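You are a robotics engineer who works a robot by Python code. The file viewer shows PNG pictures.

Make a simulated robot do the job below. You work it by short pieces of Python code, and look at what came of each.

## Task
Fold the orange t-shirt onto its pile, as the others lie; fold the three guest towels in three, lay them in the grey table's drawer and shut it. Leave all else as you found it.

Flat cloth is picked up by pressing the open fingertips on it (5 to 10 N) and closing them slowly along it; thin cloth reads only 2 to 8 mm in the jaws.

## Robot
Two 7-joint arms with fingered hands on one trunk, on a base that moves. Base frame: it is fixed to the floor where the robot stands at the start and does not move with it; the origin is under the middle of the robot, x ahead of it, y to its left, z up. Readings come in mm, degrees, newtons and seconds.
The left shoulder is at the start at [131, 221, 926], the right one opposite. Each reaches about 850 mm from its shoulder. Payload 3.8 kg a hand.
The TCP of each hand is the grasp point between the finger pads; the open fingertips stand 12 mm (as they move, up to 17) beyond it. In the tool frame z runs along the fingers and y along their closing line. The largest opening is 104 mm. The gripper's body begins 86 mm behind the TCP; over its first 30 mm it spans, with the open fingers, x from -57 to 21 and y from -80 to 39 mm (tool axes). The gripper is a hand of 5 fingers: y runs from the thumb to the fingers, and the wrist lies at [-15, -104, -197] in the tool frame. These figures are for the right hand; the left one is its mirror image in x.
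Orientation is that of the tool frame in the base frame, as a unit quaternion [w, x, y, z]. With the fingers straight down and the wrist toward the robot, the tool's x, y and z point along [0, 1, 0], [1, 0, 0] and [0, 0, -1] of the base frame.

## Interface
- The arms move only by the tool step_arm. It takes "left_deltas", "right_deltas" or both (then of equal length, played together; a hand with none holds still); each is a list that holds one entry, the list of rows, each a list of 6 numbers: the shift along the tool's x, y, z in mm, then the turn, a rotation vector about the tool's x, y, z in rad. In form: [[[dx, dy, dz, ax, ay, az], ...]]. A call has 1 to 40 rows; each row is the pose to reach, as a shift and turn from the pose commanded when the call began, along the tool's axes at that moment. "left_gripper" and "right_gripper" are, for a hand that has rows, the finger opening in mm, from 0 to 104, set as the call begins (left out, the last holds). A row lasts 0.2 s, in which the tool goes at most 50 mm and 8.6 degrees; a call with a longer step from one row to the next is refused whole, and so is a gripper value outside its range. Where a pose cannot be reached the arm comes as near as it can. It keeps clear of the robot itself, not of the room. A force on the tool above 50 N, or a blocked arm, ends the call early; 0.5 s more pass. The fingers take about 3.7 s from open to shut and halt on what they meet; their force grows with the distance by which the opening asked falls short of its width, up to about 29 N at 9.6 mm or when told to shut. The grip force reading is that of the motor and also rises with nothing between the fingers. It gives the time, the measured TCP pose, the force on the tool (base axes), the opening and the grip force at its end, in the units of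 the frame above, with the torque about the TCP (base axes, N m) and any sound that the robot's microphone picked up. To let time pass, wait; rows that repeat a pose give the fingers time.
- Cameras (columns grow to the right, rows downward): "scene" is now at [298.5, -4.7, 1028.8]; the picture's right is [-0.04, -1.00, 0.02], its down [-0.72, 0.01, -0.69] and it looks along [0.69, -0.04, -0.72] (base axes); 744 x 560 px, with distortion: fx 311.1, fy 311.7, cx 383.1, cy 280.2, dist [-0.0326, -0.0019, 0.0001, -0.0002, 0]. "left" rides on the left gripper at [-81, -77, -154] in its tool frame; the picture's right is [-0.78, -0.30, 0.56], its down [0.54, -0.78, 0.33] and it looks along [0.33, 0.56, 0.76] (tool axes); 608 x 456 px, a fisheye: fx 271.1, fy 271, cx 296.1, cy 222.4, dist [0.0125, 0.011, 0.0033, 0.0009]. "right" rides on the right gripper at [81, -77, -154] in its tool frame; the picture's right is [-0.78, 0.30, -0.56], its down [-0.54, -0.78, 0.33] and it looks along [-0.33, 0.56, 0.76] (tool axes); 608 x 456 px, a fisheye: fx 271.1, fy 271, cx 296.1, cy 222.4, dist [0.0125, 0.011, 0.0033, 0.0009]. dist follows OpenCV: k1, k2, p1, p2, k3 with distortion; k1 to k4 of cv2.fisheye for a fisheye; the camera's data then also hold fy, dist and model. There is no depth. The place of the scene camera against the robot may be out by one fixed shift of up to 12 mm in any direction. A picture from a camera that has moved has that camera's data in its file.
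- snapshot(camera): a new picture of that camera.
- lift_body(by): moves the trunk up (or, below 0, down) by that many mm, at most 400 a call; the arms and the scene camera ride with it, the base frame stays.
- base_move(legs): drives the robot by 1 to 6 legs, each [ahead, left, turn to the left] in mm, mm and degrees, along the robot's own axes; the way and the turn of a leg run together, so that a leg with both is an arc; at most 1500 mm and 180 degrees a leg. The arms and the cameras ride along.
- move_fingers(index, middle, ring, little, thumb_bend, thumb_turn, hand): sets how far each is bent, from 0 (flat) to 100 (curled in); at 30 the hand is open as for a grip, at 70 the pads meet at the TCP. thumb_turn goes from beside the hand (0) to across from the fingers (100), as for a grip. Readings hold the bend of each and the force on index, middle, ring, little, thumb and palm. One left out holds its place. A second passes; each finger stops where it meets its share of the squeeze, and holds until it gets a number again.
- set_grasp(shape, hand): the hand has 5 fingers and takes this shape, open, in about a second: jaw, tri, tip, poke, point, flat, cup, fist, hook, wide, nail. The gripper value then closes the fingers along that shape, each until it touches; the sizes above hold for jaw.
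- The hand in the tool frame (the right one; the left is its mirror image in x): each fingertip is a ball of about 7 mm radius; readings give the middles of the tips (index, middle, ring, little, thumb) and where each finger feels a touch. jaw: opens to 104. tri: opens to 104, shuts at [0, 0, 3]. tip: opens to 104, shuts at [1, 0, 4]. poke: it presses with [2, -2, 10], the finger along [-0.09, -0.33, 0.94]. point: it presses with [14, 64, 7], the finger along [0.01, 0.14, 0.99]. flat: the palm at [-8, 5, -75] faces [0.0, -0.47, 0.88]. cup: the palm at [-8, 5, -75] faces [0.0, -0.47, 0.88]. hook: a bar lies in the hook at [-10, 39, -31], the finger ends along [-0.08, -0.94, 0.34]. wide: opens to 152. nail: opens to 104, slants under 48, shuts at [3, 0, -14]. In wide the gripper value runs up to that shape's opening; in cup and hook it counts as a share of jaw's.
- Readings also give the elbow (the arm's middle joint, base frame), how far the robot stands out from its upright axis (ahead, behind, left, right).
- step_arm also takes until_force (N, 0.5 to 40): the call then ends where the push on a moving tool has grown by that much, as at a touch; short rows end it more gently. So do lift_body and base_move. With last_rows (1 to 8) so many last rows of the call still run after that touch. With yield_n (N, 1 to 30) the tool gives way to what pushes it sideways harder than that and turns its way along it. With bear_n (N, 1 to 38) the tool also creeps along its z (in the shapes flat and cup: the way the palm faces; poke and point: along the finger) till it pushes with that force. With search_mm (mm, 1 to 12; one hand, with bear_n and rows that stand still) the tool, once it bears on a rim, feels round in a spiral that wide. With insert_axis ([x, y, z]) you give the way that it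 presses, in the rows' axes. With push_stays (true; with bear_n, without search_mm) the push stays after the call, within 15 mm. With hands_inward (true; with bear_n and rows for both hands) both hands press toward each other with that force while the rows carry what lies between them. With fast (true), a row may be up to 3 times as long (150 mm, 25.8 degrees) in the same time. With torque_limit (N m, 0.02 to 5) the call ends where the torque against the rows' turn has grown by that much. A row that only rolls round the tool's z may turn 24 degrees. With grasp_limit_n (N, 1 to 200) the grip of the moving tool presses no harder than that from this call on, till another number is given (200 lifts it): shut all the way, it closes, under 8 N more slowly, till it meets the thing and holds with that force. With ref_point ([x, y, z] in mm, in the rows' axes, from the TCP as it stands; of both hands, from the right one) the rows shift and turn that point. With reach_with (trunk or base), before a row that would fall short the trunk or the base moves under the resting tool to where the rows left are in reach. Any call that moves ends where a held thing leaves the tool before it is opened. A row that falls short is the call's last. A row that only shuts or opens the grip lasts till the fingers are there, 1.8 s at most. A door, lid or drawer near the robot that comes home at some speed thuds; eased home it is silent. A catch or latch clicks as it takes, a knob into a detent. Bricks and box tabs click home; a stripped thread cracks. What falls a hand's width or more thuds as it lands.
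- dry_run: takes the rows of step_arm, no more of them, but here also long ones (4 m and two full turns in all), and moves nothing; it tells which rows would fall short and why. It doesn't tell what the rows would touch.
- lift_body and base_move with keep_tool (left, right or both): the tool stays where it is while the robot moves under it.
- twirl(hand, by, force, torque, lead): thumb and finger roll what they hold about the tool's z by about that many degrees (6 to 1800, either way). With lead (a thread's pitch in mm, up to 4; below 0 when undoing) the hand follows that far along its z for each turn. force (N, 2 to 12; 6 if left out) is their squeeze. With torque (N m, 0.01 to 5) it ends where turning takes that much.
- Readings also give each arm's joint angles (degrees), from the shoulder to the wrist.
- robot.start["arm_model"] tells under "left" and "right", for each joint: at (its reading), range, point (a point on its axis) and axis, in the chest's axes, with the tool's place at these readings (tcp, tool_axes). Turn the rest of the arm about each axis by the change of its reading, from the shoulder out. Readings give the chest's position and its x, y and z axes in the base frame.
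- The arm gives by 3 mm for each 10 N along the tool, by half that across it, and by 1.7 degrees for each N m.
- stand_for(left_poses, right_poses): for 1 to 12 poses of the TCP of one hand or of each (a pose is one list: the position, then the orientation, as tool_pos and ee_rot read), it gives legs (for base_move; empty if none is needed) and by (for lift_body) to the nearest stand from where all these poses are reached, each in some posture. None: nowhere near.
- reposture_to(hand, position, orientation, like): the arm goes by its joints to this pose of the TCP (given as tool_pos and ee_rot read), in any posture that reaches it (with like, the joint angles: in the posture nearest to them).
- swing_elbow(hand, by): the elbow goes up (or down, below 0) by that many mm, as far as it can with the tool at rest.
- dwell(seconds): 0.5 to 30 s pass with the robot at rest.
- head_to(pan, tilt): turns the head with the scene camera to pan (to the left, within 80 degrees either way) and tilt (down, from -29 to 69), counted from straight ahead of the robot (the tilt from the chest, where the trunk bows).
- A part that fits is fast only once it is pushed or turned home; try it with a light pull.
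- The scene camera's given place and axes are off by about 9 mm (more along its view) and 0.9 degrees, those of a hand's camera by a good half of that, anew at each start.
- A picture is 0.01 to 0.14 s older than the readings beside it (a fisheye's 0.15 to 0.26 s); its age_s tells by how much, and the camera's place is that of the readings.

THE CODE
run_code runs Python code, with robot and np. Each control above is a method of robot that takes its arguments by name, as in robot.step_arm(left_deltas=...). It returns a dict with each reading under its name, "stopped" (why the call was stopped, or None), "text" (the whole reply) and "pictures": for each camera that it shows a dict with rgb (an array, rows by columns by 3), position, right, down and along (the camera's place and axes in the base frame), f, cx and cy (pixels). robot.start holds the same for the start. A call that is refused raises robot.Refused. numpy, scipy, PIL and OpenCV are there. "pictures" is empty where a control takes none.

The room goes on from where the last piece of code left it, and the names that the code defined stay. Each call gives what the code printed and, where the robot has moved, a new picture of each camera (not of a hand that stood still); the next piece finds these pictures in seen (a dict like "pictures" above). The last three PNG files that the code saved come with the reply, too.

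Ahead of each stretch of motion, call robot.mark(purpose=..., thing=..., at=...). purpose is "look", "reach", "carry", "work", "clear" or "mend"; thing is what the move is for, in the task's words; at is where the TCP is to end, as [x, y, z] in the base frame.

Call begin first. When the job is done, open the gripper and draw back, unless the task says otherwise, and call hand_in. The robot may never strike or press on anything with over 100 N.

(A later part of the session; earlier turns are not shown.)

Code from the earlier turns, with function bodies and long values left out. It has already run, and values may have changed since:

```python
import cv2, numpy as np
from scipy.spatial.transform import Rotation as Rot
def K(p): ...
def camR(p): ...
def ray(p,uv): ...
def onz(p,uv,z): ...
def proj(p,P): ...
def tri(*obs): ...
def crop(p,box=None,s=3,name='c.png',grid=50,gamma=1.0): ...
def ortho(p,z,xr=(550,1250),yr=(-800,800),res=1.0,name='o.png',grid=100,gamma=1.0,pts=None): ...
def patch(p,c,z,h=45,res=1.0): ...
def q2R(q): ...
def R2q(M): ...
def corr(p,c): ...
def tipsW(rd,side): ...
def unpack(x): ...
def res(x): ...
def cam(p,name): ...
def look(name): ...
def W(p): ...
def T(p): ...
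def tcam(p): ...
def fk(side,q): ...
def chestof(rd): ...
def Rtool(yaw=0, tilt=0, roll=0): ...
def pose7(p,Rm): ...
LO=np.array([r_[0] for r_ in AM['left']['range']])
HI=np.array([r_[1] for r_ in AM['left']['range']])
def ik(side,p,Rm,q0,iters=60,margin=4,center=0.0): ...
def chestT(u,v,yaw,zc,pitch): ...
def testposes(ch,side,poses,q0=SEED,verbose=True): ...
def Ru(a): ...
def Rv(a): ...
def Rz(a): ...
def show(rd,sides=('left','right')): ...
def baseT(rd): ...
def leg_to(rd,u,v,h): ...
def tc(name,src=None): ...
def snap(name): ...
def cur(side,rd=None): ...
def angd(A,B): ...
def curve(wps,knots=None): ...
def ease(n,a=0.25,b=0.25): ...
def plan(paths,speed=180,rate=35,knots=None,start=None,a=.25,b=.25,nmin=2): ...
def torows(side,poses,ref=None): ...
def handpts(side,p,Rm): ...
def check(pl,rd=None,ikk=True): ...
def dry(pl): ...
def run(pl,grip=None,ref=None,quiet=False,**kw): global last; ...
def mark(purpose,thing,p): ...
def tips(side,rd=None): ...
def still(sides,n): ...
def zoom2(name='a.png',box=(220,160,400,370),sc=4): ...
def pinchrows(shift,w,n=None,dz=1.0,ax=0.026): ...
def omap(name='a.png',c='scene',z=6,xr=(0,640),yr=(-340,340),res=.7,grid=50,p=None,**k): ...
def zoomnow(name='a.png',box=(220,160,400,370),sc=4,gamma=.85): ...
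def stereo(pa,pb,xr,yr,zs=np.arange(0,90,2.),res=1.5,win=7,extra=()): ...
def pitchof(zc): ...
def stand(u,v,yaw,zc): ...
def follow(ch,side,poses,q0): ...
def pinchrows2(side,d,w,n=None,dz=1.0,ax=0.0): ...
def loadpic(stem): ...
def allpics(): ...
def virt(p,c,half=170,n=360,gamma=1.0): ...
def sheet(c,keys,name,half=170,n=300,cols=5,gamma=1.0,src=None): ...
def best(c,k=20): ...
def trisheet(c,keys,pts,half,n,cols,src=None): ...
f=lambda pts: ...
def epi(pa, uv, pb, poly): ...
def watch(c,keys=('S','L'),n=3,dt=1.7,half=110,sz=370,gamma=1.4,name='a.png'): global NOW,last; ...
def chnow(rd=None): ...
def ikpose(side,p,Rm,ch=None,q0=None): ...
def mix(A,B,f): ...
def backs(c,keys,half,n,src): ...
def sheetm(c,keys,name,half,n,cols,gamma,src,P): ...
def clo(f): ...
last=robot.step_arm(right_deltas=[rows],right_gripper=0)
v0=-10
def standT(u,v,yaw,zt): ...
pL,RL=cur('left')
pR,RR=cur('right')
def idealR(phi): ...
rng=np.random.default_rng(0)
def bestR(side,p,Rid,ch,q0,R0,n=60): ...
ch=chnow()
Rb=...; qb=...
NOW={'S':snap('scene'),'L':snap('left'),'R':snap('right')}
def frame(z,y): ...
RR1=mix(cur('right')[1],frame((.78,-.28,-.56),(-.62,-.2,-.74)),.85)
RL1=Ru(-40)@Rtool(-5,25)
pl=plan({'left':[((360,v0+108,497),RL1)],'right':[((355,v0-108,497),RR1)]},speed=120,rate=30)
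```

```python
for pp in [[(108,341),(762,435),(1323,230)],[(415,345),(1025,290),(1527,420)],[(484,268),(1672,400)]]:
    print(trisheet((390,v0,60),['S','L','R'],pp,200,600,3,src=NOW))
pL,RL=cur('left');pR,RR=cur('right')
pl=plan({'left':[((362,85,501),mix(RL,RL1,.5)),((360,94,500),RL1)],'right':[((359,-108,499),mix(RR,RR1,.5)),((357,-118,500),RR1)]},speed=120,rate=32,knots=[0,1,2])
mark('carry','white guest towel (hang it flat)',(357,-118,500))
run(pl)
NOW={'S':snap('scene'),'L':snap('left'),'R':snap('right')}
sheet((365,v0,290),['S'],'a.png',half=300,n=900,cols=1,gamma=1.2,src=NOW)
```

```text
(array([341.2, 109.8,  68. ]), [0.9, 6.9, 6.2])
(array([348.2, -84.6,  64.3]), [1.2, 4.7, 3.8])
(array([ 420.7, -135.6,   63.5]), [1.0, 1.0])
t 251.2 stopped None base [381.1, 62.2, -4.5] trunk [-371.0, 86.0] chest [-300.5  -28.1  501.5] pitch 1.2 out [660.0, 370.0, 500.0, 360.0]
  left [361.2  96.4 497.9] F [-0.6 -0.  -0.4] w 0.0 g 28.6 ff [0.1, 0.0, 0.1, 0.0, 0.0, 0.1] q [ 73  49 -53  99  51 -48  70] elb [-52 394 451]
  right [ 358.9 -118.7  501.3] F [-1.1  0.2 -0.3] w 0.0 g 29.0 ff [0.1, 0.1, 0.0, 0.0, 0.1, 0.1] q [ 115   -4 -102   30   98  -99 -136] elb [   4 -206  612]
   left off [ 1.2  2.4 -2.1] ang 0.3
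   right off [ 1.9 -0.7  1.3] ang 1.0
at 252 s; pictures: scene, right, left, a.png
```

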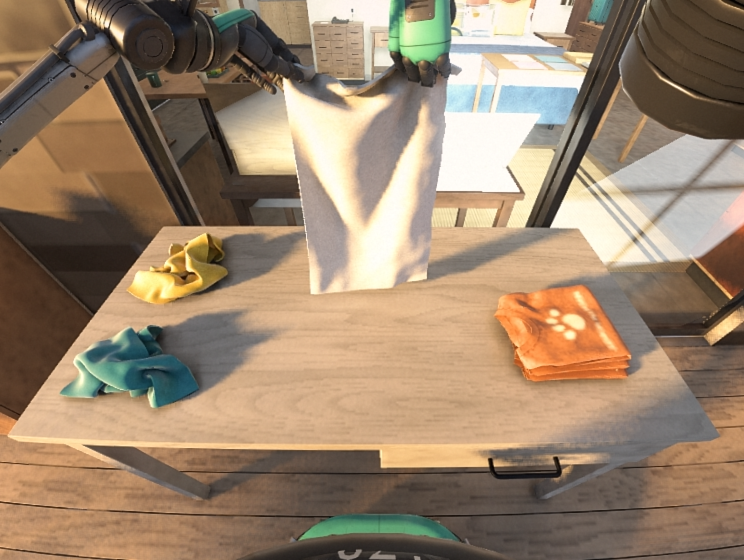

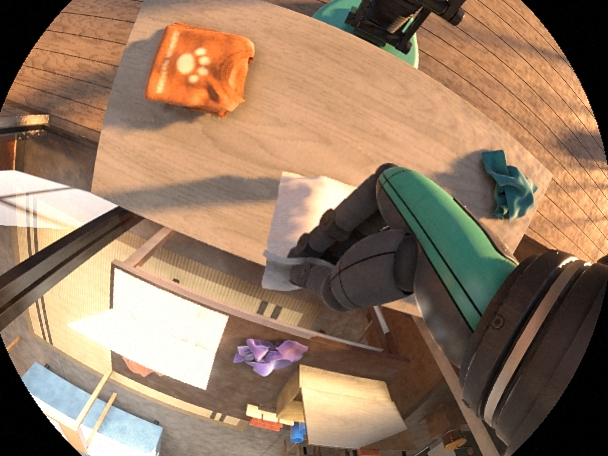

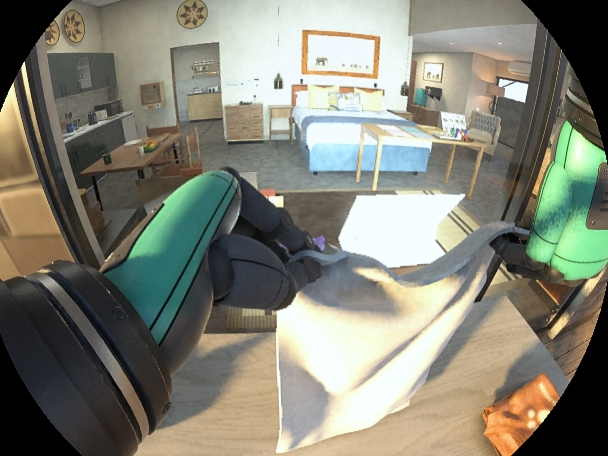

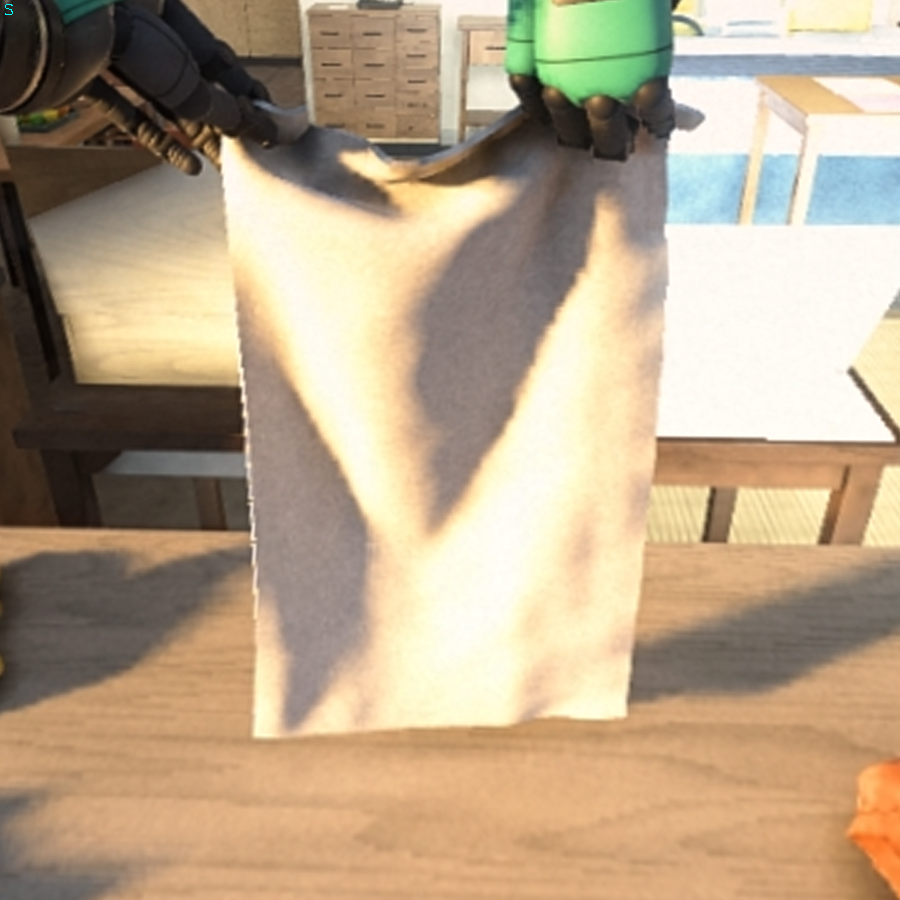

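```python
NOW={'S':snap('scene'),'L':snap('left'),'R':snap('right')}
sheet((360,v0,60),['S','L','R'],'a.png',half=200,n=600,cols=3,gamma=1.2,src=NOW)
sheet((360,v0,490),['S','L','R'],'b.png',half=170,n=600,cols=3,gamma=1.0,src=NOW)
```

```text
at 255 s; pictures: a.png, b.png
```

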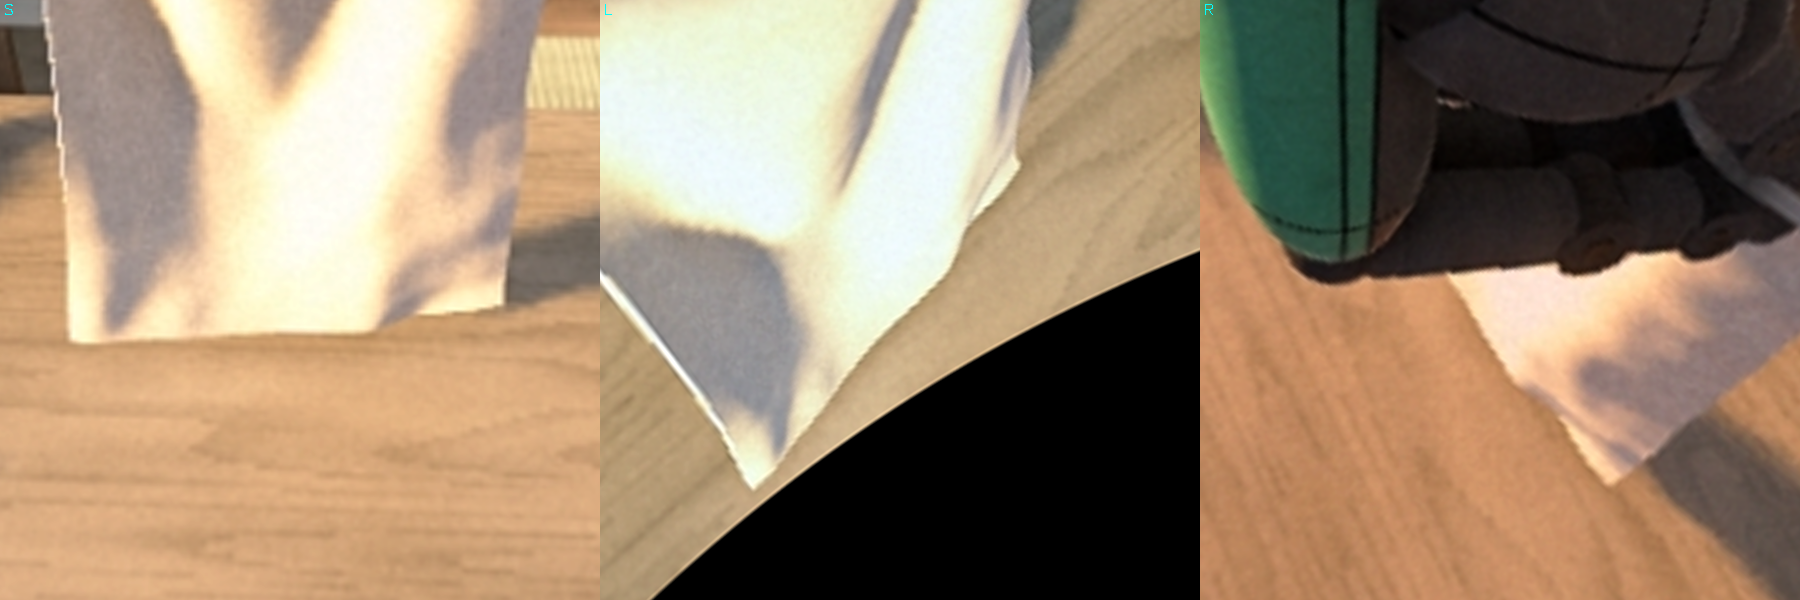

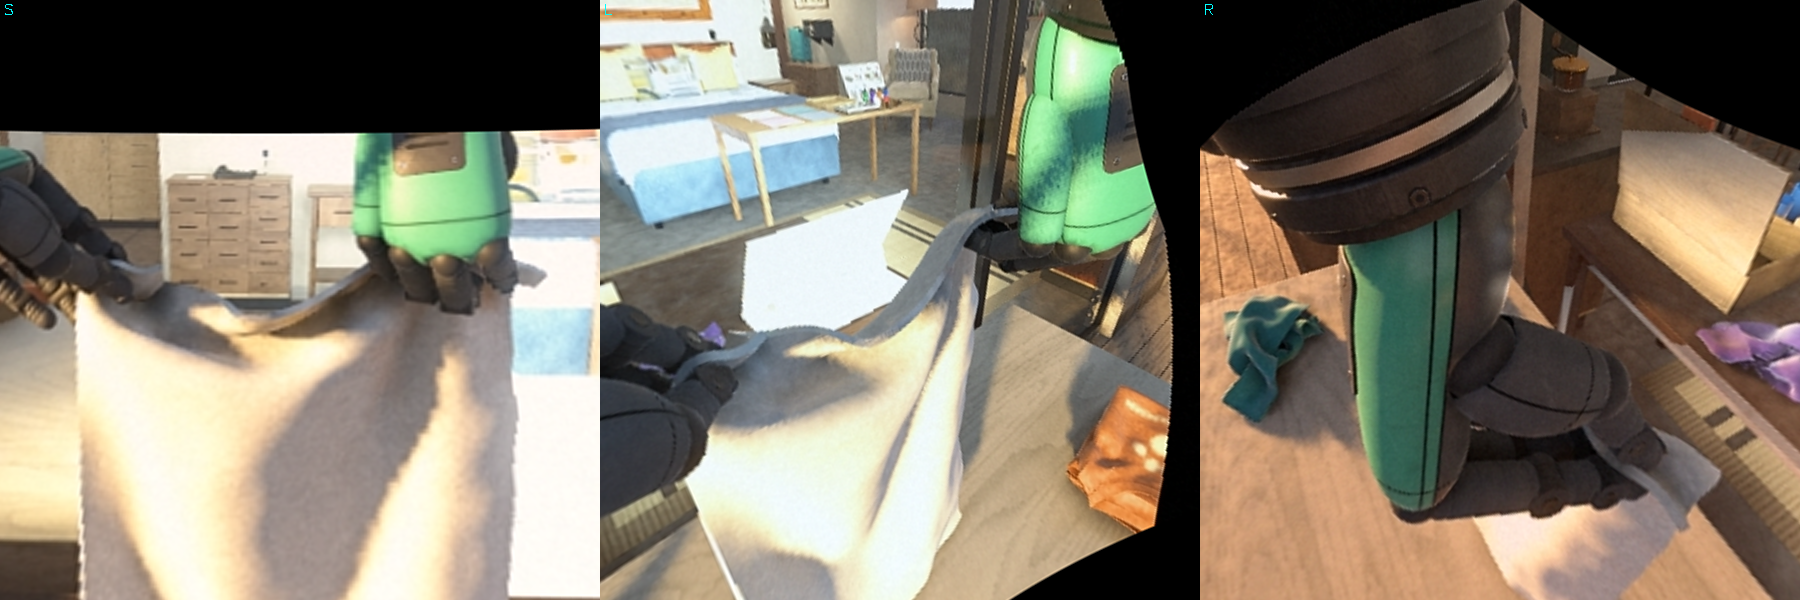

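```python
for pp in [[(70,342),(755,489)],[(504,305),(1020,163),(1612,486)],[(504,305),(1020,163)],[(504,305),(1612,486)]]:
    print(trisheet((360,v0,60),['S','L','R'],pp,200,600,3,src=NOW))
print(trisheet((360,v0,490),['S','L','R'],[(545,272),(1690,525)],170,600,3,src=NOW))
print(trisheet((360,v0,490),['S','L','R'],[(160,266),(767,338)],170,600,3,src=NOW))
print(trisheet((360,v0,490),['S','L','R'],[(78,295),(686,480)],170,600,3,src=NOW))
```

```text
(array([332.5, 141.6,  42.3]), [0.3, 0.3])
(array([ 374.5, -149.4,   44.8]), [0.2, 7.0, 7.0])
(array([ 383.8, -151.8,   35.4]), [0.7, 0.7])
(array([ 367.2, -149.6,   51.5]), [1.9, 1.9])
(array([ 360.4, -148.5,  506.5]), [1.2, 1.2])
(array([357.9,  69.1, 508.9]), [0.6, 0.6])
(array([326.4, 113.5, 497.5]), [5.9, 5.9])
at 255 s; pictures: none, as the robot has not moved
```

```python
pL,RL=cur('left');pR,RR=cur('right')
RL2=Ru(-38)@Rtool(-8,-5)
RR2=Ru(10)@idealR(8);RR2=Rz(-12)@RR2
print(np.round(RR2,2))
U=[374,348,205,58];Z=[462,436,298,152]
Lw=[((U[0]+2,104,Z[0]-1),RL),((U[1],110,Z[1]),mix(RL,RL2,.08)),((U[2],115,Z[2]),mix(RL,RL2,.52)),((U[3],116,Z[3]),RL2)]
Rw=[((U[0]-2,-120,Z[0]+1),RR),((U[1],-120,Z[1]),mix(RR,RR2,.08)),((U[2],-120,Z[2]),mix(RR,RR2,.52)),((U[3],-120,Z[3]),RR2)]
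pl=plan({'left':Lw,'right':Rw},speed=130,rate=32,knots=[0,70,130,330,540],a=.1,b=.2)
check(pl);dry(pl)
RL3=Ru(-22)@Rtool(-15,-25);RR3=Ru(-12)@Rtool(160,10)
for zc in (400,360,330):
    ch=standT(-278,-24,-.5,zc)
    print(zc,[ (round(e),np.round(q).astype(int).tolist(),np.round(el).tolist()) for e,q,el in [ikpose('left',(58,116,152),RL2,ch),ikpose('left',(180,116,24),RL3,ch),ikpose('right',(58,-120,152),RR2,ch),ikpose('right',(180,-120,24),RR3,ch)]])
```

```text
[[-0.3 -1.   0. ]
 [-0.9  0.2 -0.4]
 [ 0.4 -0.1 -0.9]]
left rows 26 body zmin 162 ikerr 0 elbow zmin 432 qend [ 30  84 -69 130  39 -13  72]
right rows 26 body zmin 167 ikerr 0 elbow zmin 466 qend [  86   18 -111   85  113  -94  -93]
every row is in reach
left fingertips at the last pose, as now bent (base frame): [[731.0, 168.0, 951.0], [724.0, 187.0, 942.0], [729.0, 199.0, 934.0], [734.0, 219.0, 936.0], [721.0, 176.0, 952.0]]
right fingertips at the last pose, as now bent (base frame): [[705.0, -64.0, 948.0], [712.0, -48.0, 940.0], [719.0, -34.0, 937.0], [724.0, -16.0, 944.0], [716.0, -61.0, 948.0]]
400 [(11, [39, 95, -60, 141, 70, -20, 55], [-234.0, 490.0, 406.0]), (0, [55, 53, -69, 97, 78, -57, 25], [-86.0, 411.0, 281.0]), (0, [97, 23, -104, 96, 120, -101, -86], [26.0, -338.0, 408.0]), (0, [75, 4, -91, 32, 108, -109, -126], [25.0, -239.0, 303.0])]
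360 [(37, [46, 99, -56, 141, 96, -24, 38], [-231.0, 489.0, 383.0]), (0, [60, 57, -67, 105, 79, -61, 29], [-79.0, 426.0, 255.0]), (0, [105, 25, -102, 100, 125, -103, -82], [37.0, -346.0, 390.0]), (0, [83, 13, -93, 51, 115, -107, -116], [45.0, -287.0, 283.0])]
330 [(52, [54, 101, -54, 141, 108, -30, 32], [-231.0, 488.0, 361.0]), (0, [64, 60, -65, 109, 81, -64, 32], [-73.0, 434.0, 235.0]), (0, [111, 26, -100, 103, 129, -104, -80], [44.0, -351.0, 374.0]), (0, [88, 18, -94, 59, 119, -107, -111], [56.0, -309.0, 269.0])]
at 255 s; pictures: scene
```

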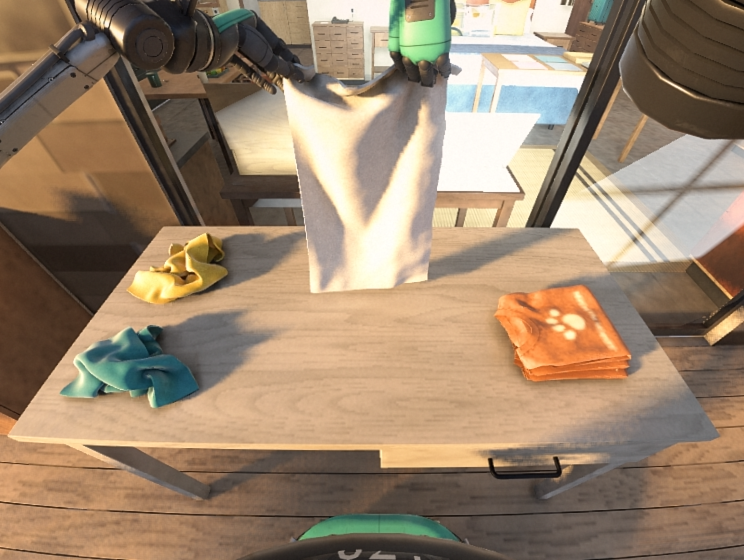

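```python
RL2=Ru(-35)@Rtool(-10,-22)
print([round(ikpose('left',(58,116,152),RL2,standT(-278,-24,-.5,zc))[0]) for zc in (400,380,360)])
Lw=[((U[0]+2,104,Z[0]-1),RL),((U[1],110,Z[1]),mix(RL,RL2,.08)),((U[2],115,Z[2]),mix(RL,RL2,.45)),((U[3],115,Z[3]),RL2)]
pl=plan({'left':Lw,'right':Rw},speed=130,rate=32,knots=[0,70,130,330,540],a=.1,b=.2)
check(pl)
mark('work','white guest towel (lay it flat)',(58,-120,152))
run(pl)
NOW={'S':snap('scene'),'L':snap('left'),'R':snap('right')}
omap('a.png',p=NOW['S'],z=3,xr=(-20,480),yr=(-260,240),res=.55)
```

```text
[0, 0, 0]
left rows 26 body zmin 150 ikerr 0 elbow zmin 436 qend [ 42  77 -70 122  86 -35  30]
right rows 26 body zmin 167 ikerr 0 elbow zmin 466 qend [  86   18 -111   85  113  -94  -93]
t 260.3 stopped None base [381.0, 62.2, -4.5] trunk [-371.0, 86.0] chest [-300.7  -28.2  501.5] pitch 1.2 out [500.0, 370.0, 570.0, 360.0]
  left [ 56.8 114.3 152.3] F [ 0.1 -0.7 -0.4] w 0.0 g 28.9 ff [0.0, 0.0, 0.1, 0.0, 0.1, 0.0] q [ 40  77 -69 123  85 -35  31] elb [-189  470  436]
  right [  58.6 -120.   150.7] F [-0.1  0.5 -0.2] w 0.0 g 29.1 ff [0.1, 0.1, 0.0, 0.0, 0.0, 0.0] q [  82   19 -106   86  109  -96  -91] elb [  16 -321  449]
   left off [-1.2 -0.7  0.3] ang 0.4
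   right off [ 0.6  0.  -1.3] ang 0.4
at 261 s; pictures: scene, right, left, a.png
```

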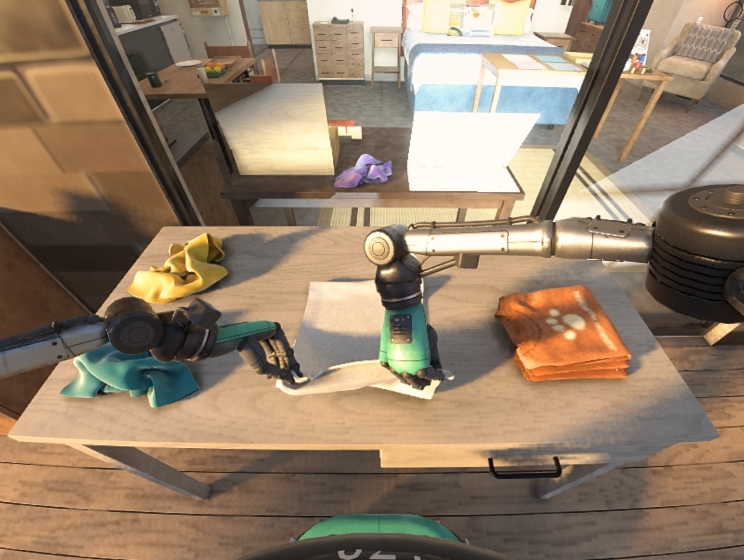

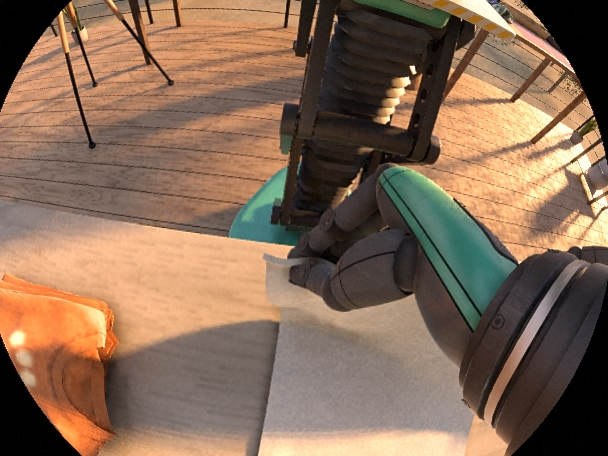

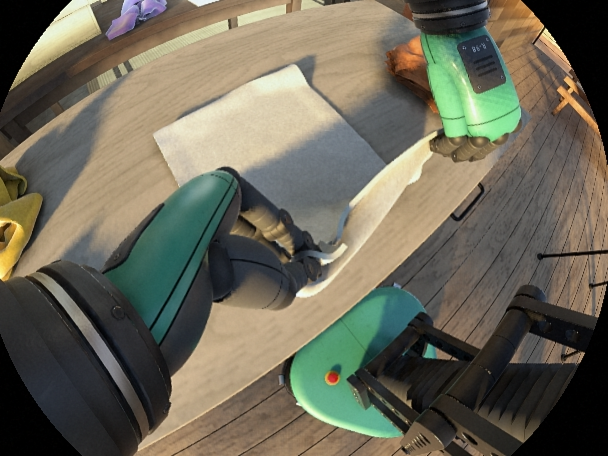

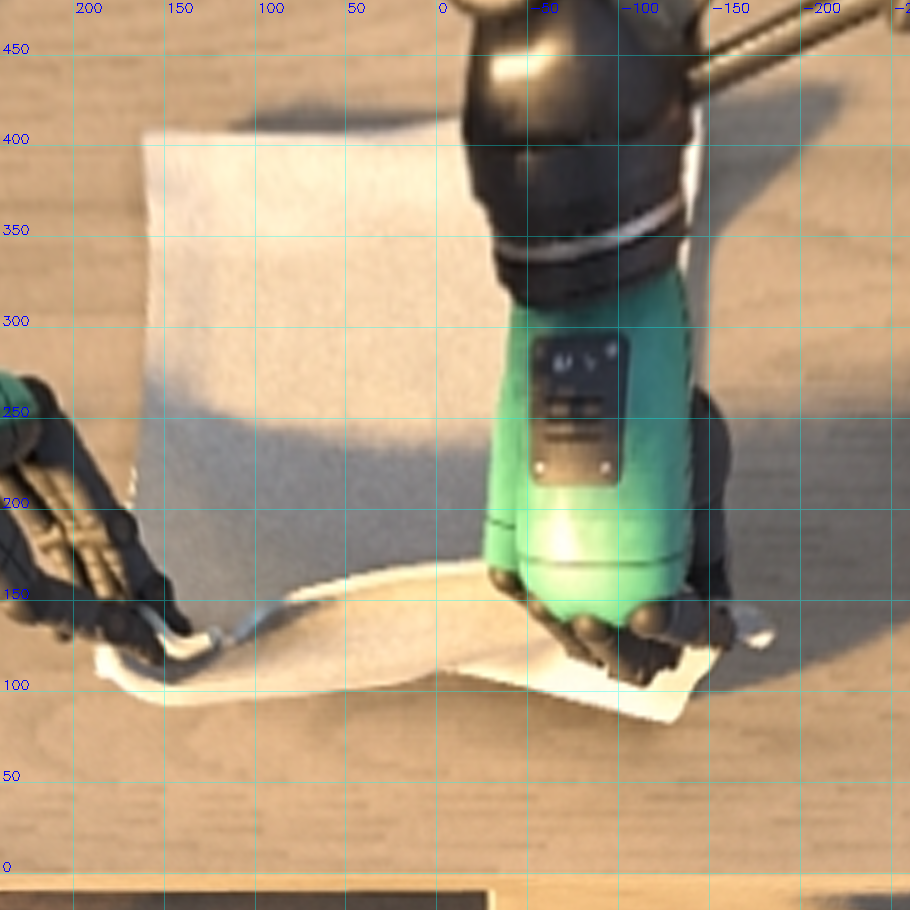

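```python
NOW={'S':snap('scene'),'L':snap('left'),'R':snap('right')}
omap('a.png',p=NOW['L'],z=3,xr=(-20,480),yr=(-260,240),res=.6)
omap('b.png',p=NOW['R'],z=3,xr=(-20,480),yr=(-260,240),res=.6)
sheet((390,-100,10),['S','L'],'c.png',half=110,n=600,cols=2,gamma=1.3,src=NOW)
```

```text
at 261 s; pictures: a.png, b.png, c.png
```

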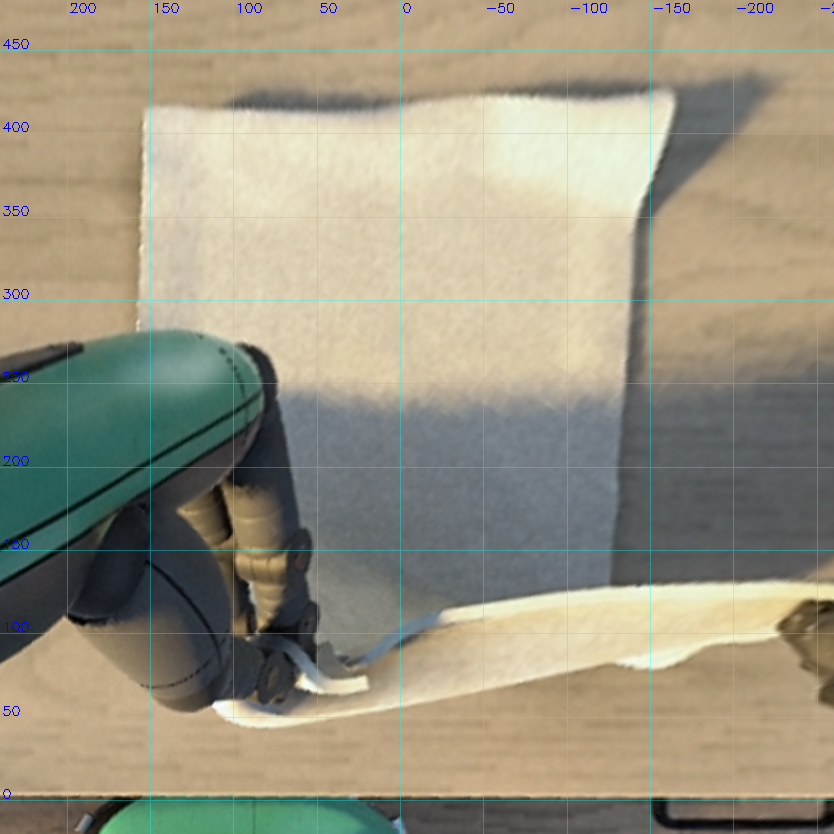

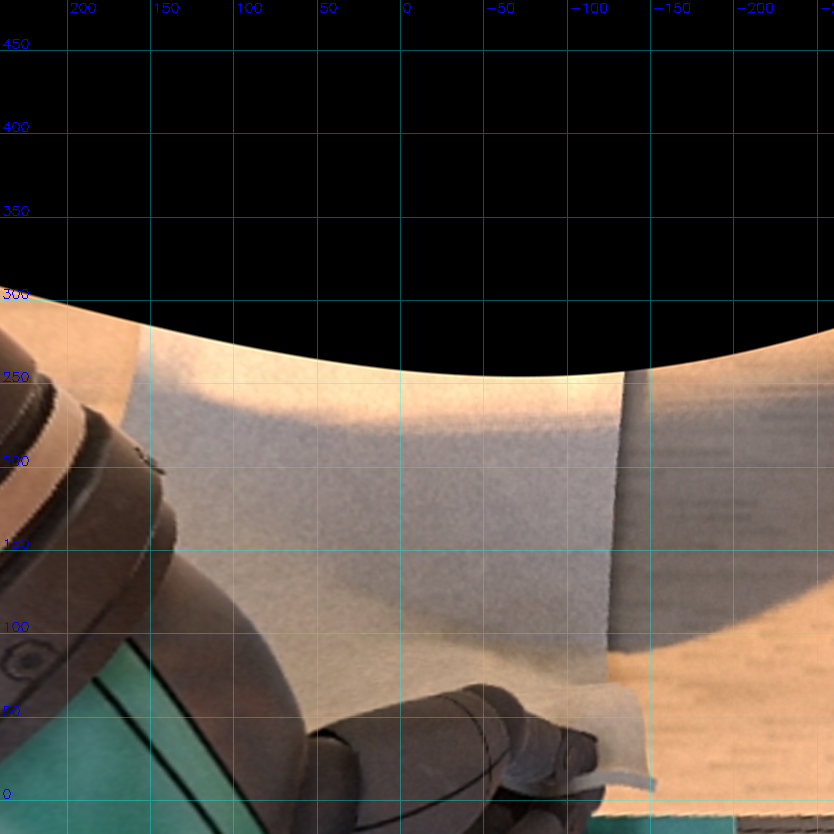

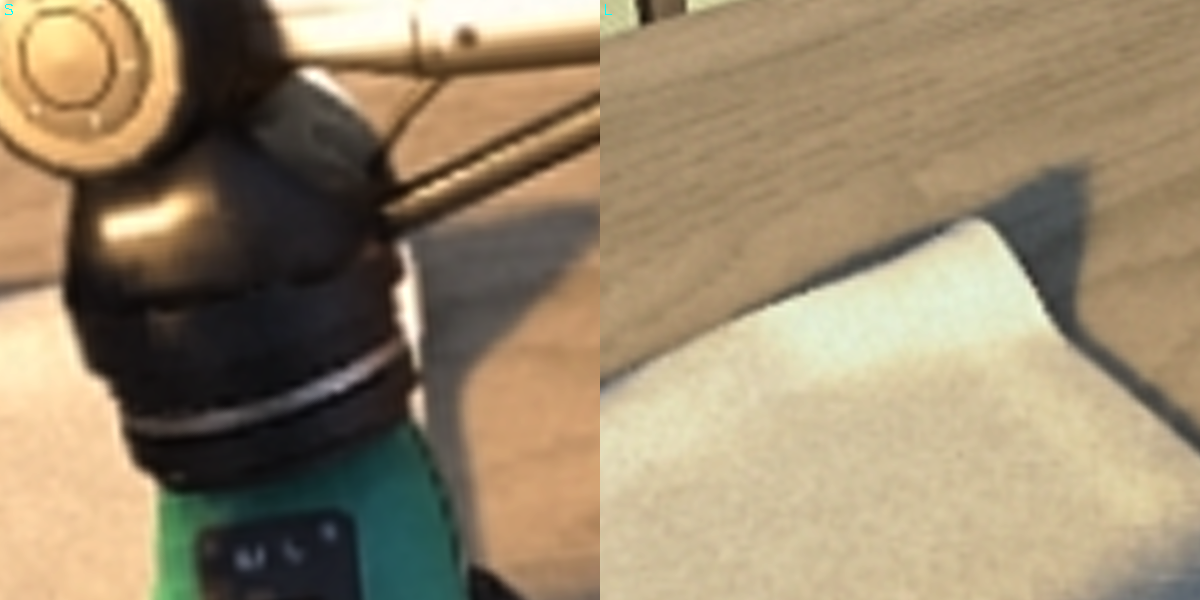

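```python
ch=standT(-278,-24,-.5,345)
RL3=Ru(-25)@Rtool(-15,-28);RR3=Ru(-15)@Rtool(160,8)
print([ (round(e),np.round(q).astype(int).tolist(),np.round(el).tolist()) for e,q,el in [ikpose('left',*cur('left'),ch),ikpose('left',(212,135,24),RL3,ch),ikpose('right',*cur('right'),ch),ikpose('right',(212,-103,26),RR3,ch)]])
mark('work','white guest towel (lower the trunk to fold)',cur('right')[0])
last=robot.lift_body(by=-155,keep_tool='both');show(last,['left','right'])
```

```text
[(0, [56, 91, -52, 140, 101, -49, 40], [-198.0, 489.0, 340.0]), (0, [61, 54, -61, 95, 86, -66, 20], [-63.0, 416.0, 235.0]), (0, [107, 26, -101, 102, 126, -104, -81], [41.0, -350.0, 379.0]), (0, [86, 4, -93, 37, 111, -111, -119], [56.0, -237.0, 277.0])]
t 263.6 stopped None base [381.0, 62.2, -4.5] trunk [-216.0, 241.0] chest [-262.9  -28.6  343.3] pitch 8.8 out [490.0, 370.0, 580.0, 380.0]
  left [ 56.2 114.1 153.8] F [ 0.1 -0.7 -0.7] w 0.0 g 29.5 ff [0.1, 0.0, 0.0, 0.0, 0.0, 0.0] q [ 58  94 -52 141 104 -48  38] elb [-201  484  348]
  right [  59.1 -120.2  152. ] F [-0.6  0.4 -0.4] w 0.0 g 28.8 ff [0.1, 0.0, 0.1, 0.1, 0.0, 0.0] q [ 102   26  -94  103  123 -108  -77] elb [  48 -355  354]
at 264 s; pictures: scene
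```

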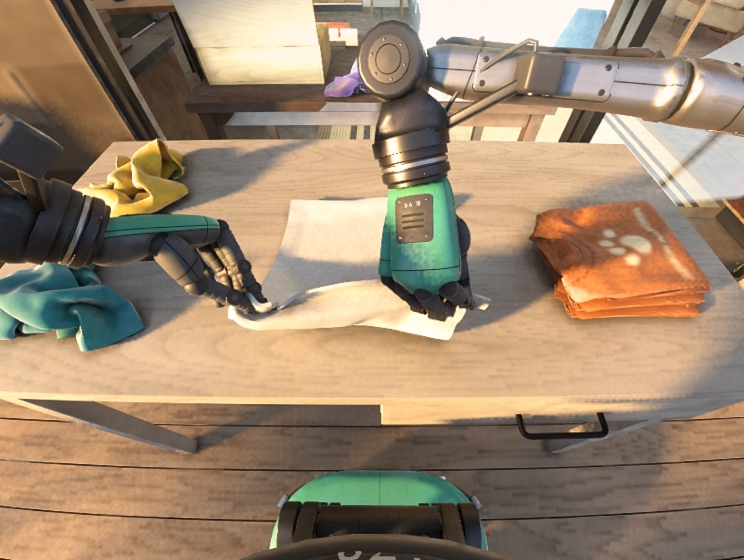

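```python
pL,RL=cur('left');pR,RR=cur('right')
RR3=Ru(-15)@Rtool(153,5)
for sd,Rm in (('left',RL3),('right',RR3)):
    print(sd,np.round((Rm@np.array(last[sd+'_fingertips']).T).T))
Lw=[((115,122,128),mix(RL,RL3,.3)),((178,131,85),mix(RL,RL3,.7)),((212,134,33),RL3)]
Rw=[((115,-113,128),mix(RR,RR3,.3)),((178,-105,85),mix(RR,RR3,.7)),((212,-102,33),RR3)]
pl=plan({'left':Lw,'right':Rw},speed=110,rate=32,knots=[0,1,2.1,3])
check(pl);dry(pl)
```

```text
left [[  3. -11.  -5.]
 [ -1.  11.  -6.]
 [  6.  24. -12.]
 [ 17.  41.  -7.]
 [ -3.  -4.   1.]]
right [[-7. -6. -3.]
 [ 5. 10. -8.]
 [12. 24. -7.]
 [21. 39.  3.]
 [ 6. -5. -3.]]
left rows 13 body zmin 34 ikerr 0 elbow zmin 236 qend [ 61  56 -60  98  87 -67  21]
right rows 13 body zmin 68 ikerr 0 elbow zmin 289 qend [  90   11  -95   51  116 -103 -107]
every row is in reach
left fingertips at the last pose, as now bent (base frame): [[883.0, 176.0, 825.0], [881.0, 198.0, 824.0], [889.0, 210.0, 819.0], [900.0, 226.0, 824.0], [878.0, 184.0, 832.0]]
right fingertips at the last pose, as now bent (base frame): [[857.0, -55.0, 828.0], [868.0, -40.0, 822.0], [878.0, -27.0, 822.0], [886.0, -12.0, 833.0], [869.0, -55.0, 827.0]]
at 264 s; pictures: scene
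```

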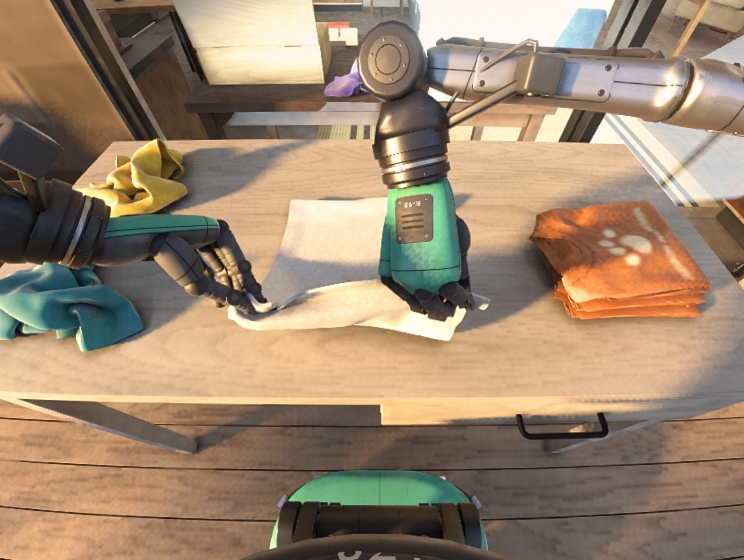

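```python
mark('work','white guest towel (first fold)',(212,-102,33))
run(pl)
NOW={'S':snap('scene'),'L':snap('left'),'R':snap('right')}
omap('a.png',p=NOW['S'],z=10,xr=(-20,480),yr=(-260,240),res=.6)
omap('b.png',p=NOW['L'],z=10,xr=(-20,480),yr=(-260,240),res=.6)
omap('c.png',p=NOW['R'],z=10,xr=(-20,480),yr=(-260,240),res=.6)
```

```text
t 266.9 stopped None base [381.0, 62.2, -4.5] trunk [-216.0, 241.0] chest [-262.8  -28.6  343.5] pitch 8.8 out [670.0, 370.0, 520.0, 360.0]
  left [212.4 133.1  31.9] F [ 0.5 -5.   1.3] w 0.0 g 29.0 ff [0.0, 0.0, 0.0, 0.1, 0.0, 0.0] q [ 62  56 -61  97  87 -67  20] elb [-60 417 238]
  right [ 211.1 -101.9   31.2] F [-1.4  4.8 -0.8] w 0.0 g 28.8 ff [0.0, 0.0, 0.0, 0.0, 0.1, 0.0] q [  90   10  -97   51  118 -103 -108] elb [  62 -277  292]
   left off [ 0.4 -0.9 -1.1] ang 0.3
   right off [-0.9  0.1 -1.8] ang 0.4
at 267 s; pictures: scene, right, left, a.png, b.png, c.png
```

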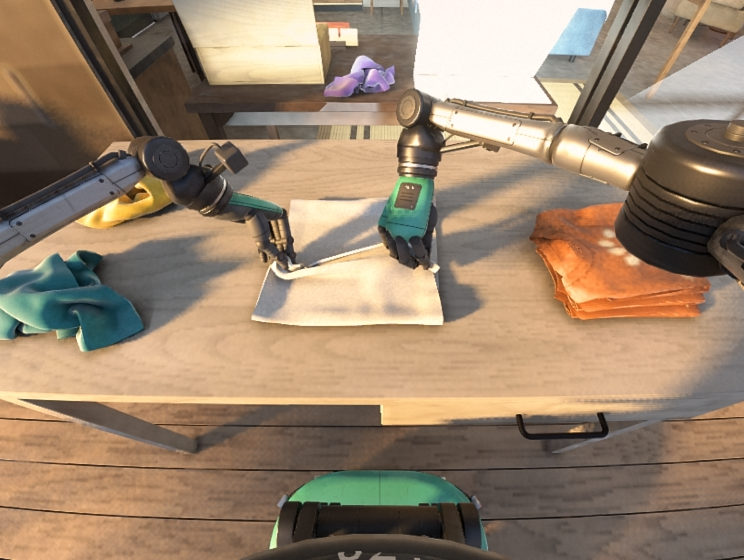

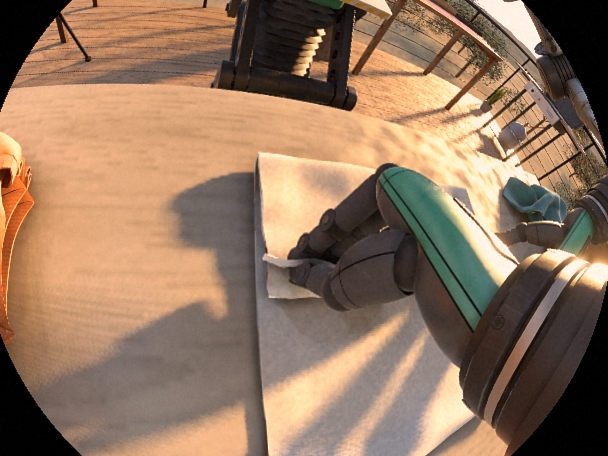

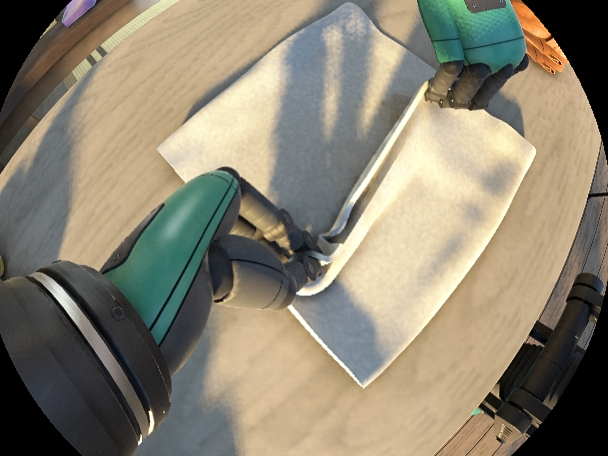

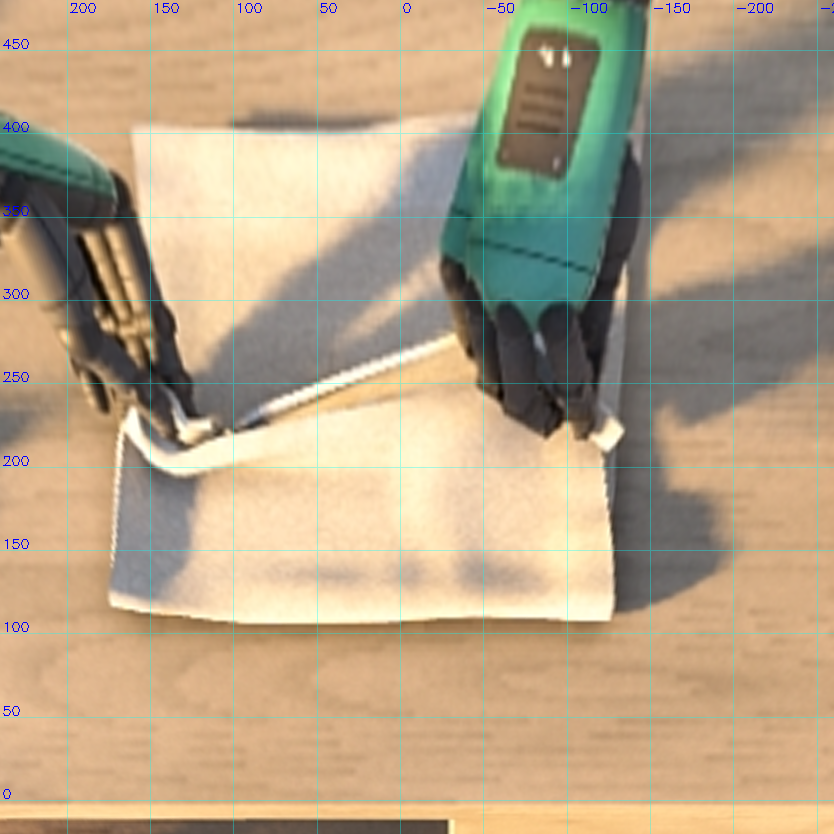

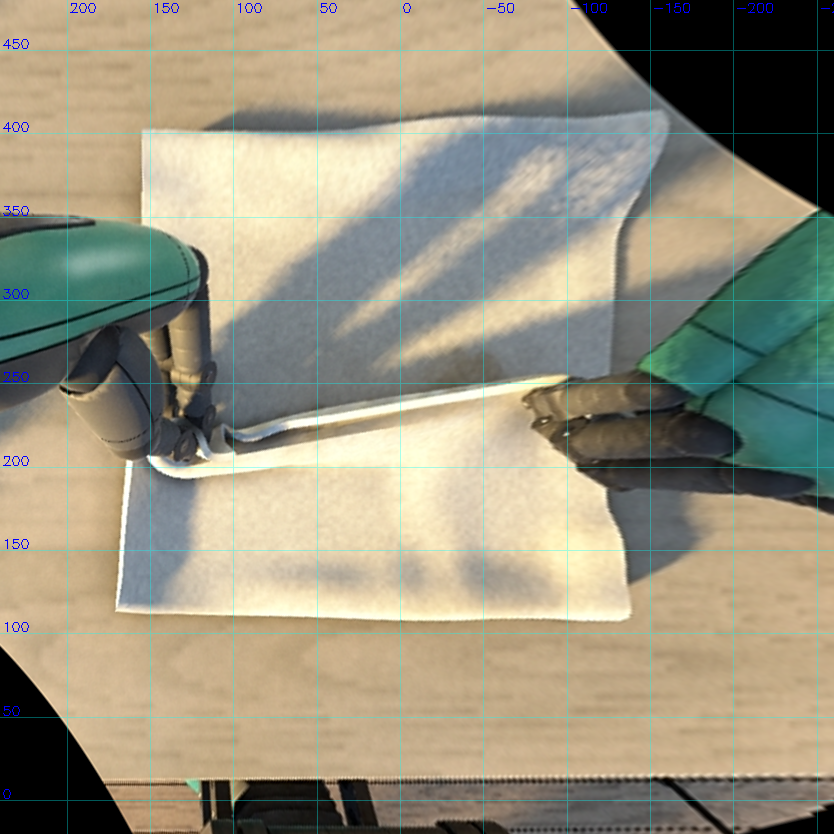

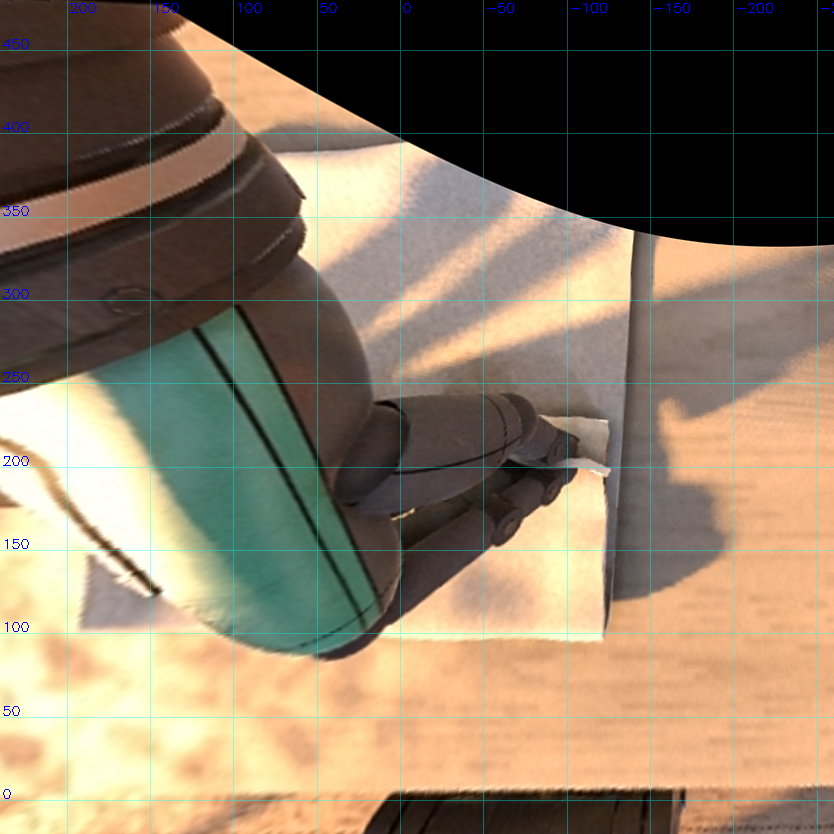

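```python
pL,RL=cur('left');pR,RR=cur('right')
RL4=Rtool(38,-14);RR4=Ru(-12)@Rtool(150,12)
Lw=[((198,134,62),mix(RL,RL4,.35)),((180,140,60),mix(RL,RL4,.75)),((190,144,28),RL4)]
Rw=[((195,-100,62),mix(RR,RR4,.35)),((172,-101,60),mix(RR,RR4,.75)),((181,-102,29),RR4)]
pl=plan({'left':Lw,'right':Rw},speed=90,rate=35,knots=[0,1,2,3])
check(pl);dry(pl)
for sd,Rm in (('left',RL4),('right',RR4)):
    print(sd,np.round((Rm@np.array(last[sd+'_fingertips']).T).T)[:,2])
a=handpts('left',np.array([190,144,28.]),RL4);b=handpts('right',np.array([181,-102,29.]),RR4)
print(np.linalg.norm(a[:,None]-b[None],axis=2).min())
```

```text
left rows 14 body zmin 36 ikerr 0 elbow zmin 238 qend [ 67  51 -71 117  47 -97  98]
right rows 14 body zmin 70 ikerr 0 elbow zmin 280 qend [  88   18  -94   59  123 -100 -104]
every row is in reach
left fingertips at the last pose, as now bent (base frame): [[869.0, 198.0, 819.0], [850.0, 208.0, 824.0], [844.0, 222.0, 826.0], [838.0, 236.0, 839.0], [860.0, 196.0, 826.0]]
right fingertips at the last pose, as now bent (base frame): [[826.0, -52.0, 825.0], [838.0, -38.0, 821.0], [849.0, -25.0, 822.0], [858.0, -11.0, 832.0], [838.0, -53.0, 824.0]]
left [-8. -2. -1. 12. -1.]
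right [-3. -7. -5.  4. -4.]
99.44408471695957
at 267 s; pictures: scene
```

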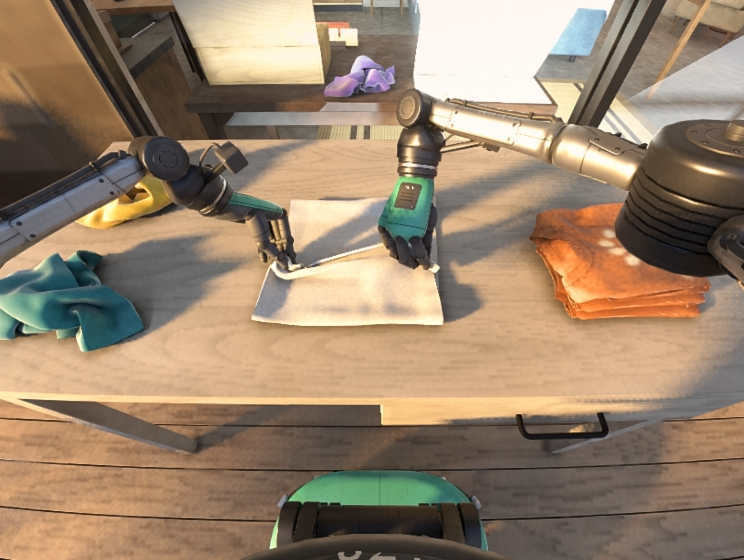

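```python
Lw=[((198,132,62),mix(RL,RL4,.35)),((180,133,60),mix(RL,RL4,.75)),((190,134,28),RL4)]
pl=plan({'left':Lw,'right':Rw},speed=90,rate=35,knots=[0,1,2,3])
mark('mend','white guest towel (even out the thirds)',(181,-102,29))
run(pl)
NOW={'S':snap('scene'),'L':snap('left'),'R':snap('right')}
omap('a.png',p=NOW['S'],z=10,xr=(-20,480),yr=(-260,240),res=.6)
omap('b.png',p=NOW['L'],z=10,xr=(-20,480),yr=(-260,240),res=.6)
omap('c.png',p=NOW['R'],z=10,xr=(-20,480),yr=(-260,240),res=.6)
```

```text
t 270.2 stopped None base [381.0, 62.2, -4.5] trunk [-216.0, 241.0] chest [-263.1  -28.7  344. ] pitch 8.7 out [650.0, 370.0, 490.0, 360.0]
  left [189.6 130.9  30.3] F [  0.2 -10.3   4.1] w 0.0 g 28.9 ff [0.0, 0.0, 0.0, 0.0, 0.0, 0.0] q [ 67  49 -71 116  46 -98  99] elb [-34 393 235]
  right [180.5 -99.7  28.9] F [-1.2 10.4 -1.6] w 0.0 g 29.1 ff [0.1, 0.1, 0.1, 0.0, 0.0, 0.0] q [  88   18  -96   60  124  -99 -104] elb [  55 -314  283]
   left off [-0.4 -3.1  2.3] ang 0.7
   right off [-0.5  2.3 -0.1] ang 0.3
at 270 s; pictures: scene, right, left, a.png, b.png, c.png
```

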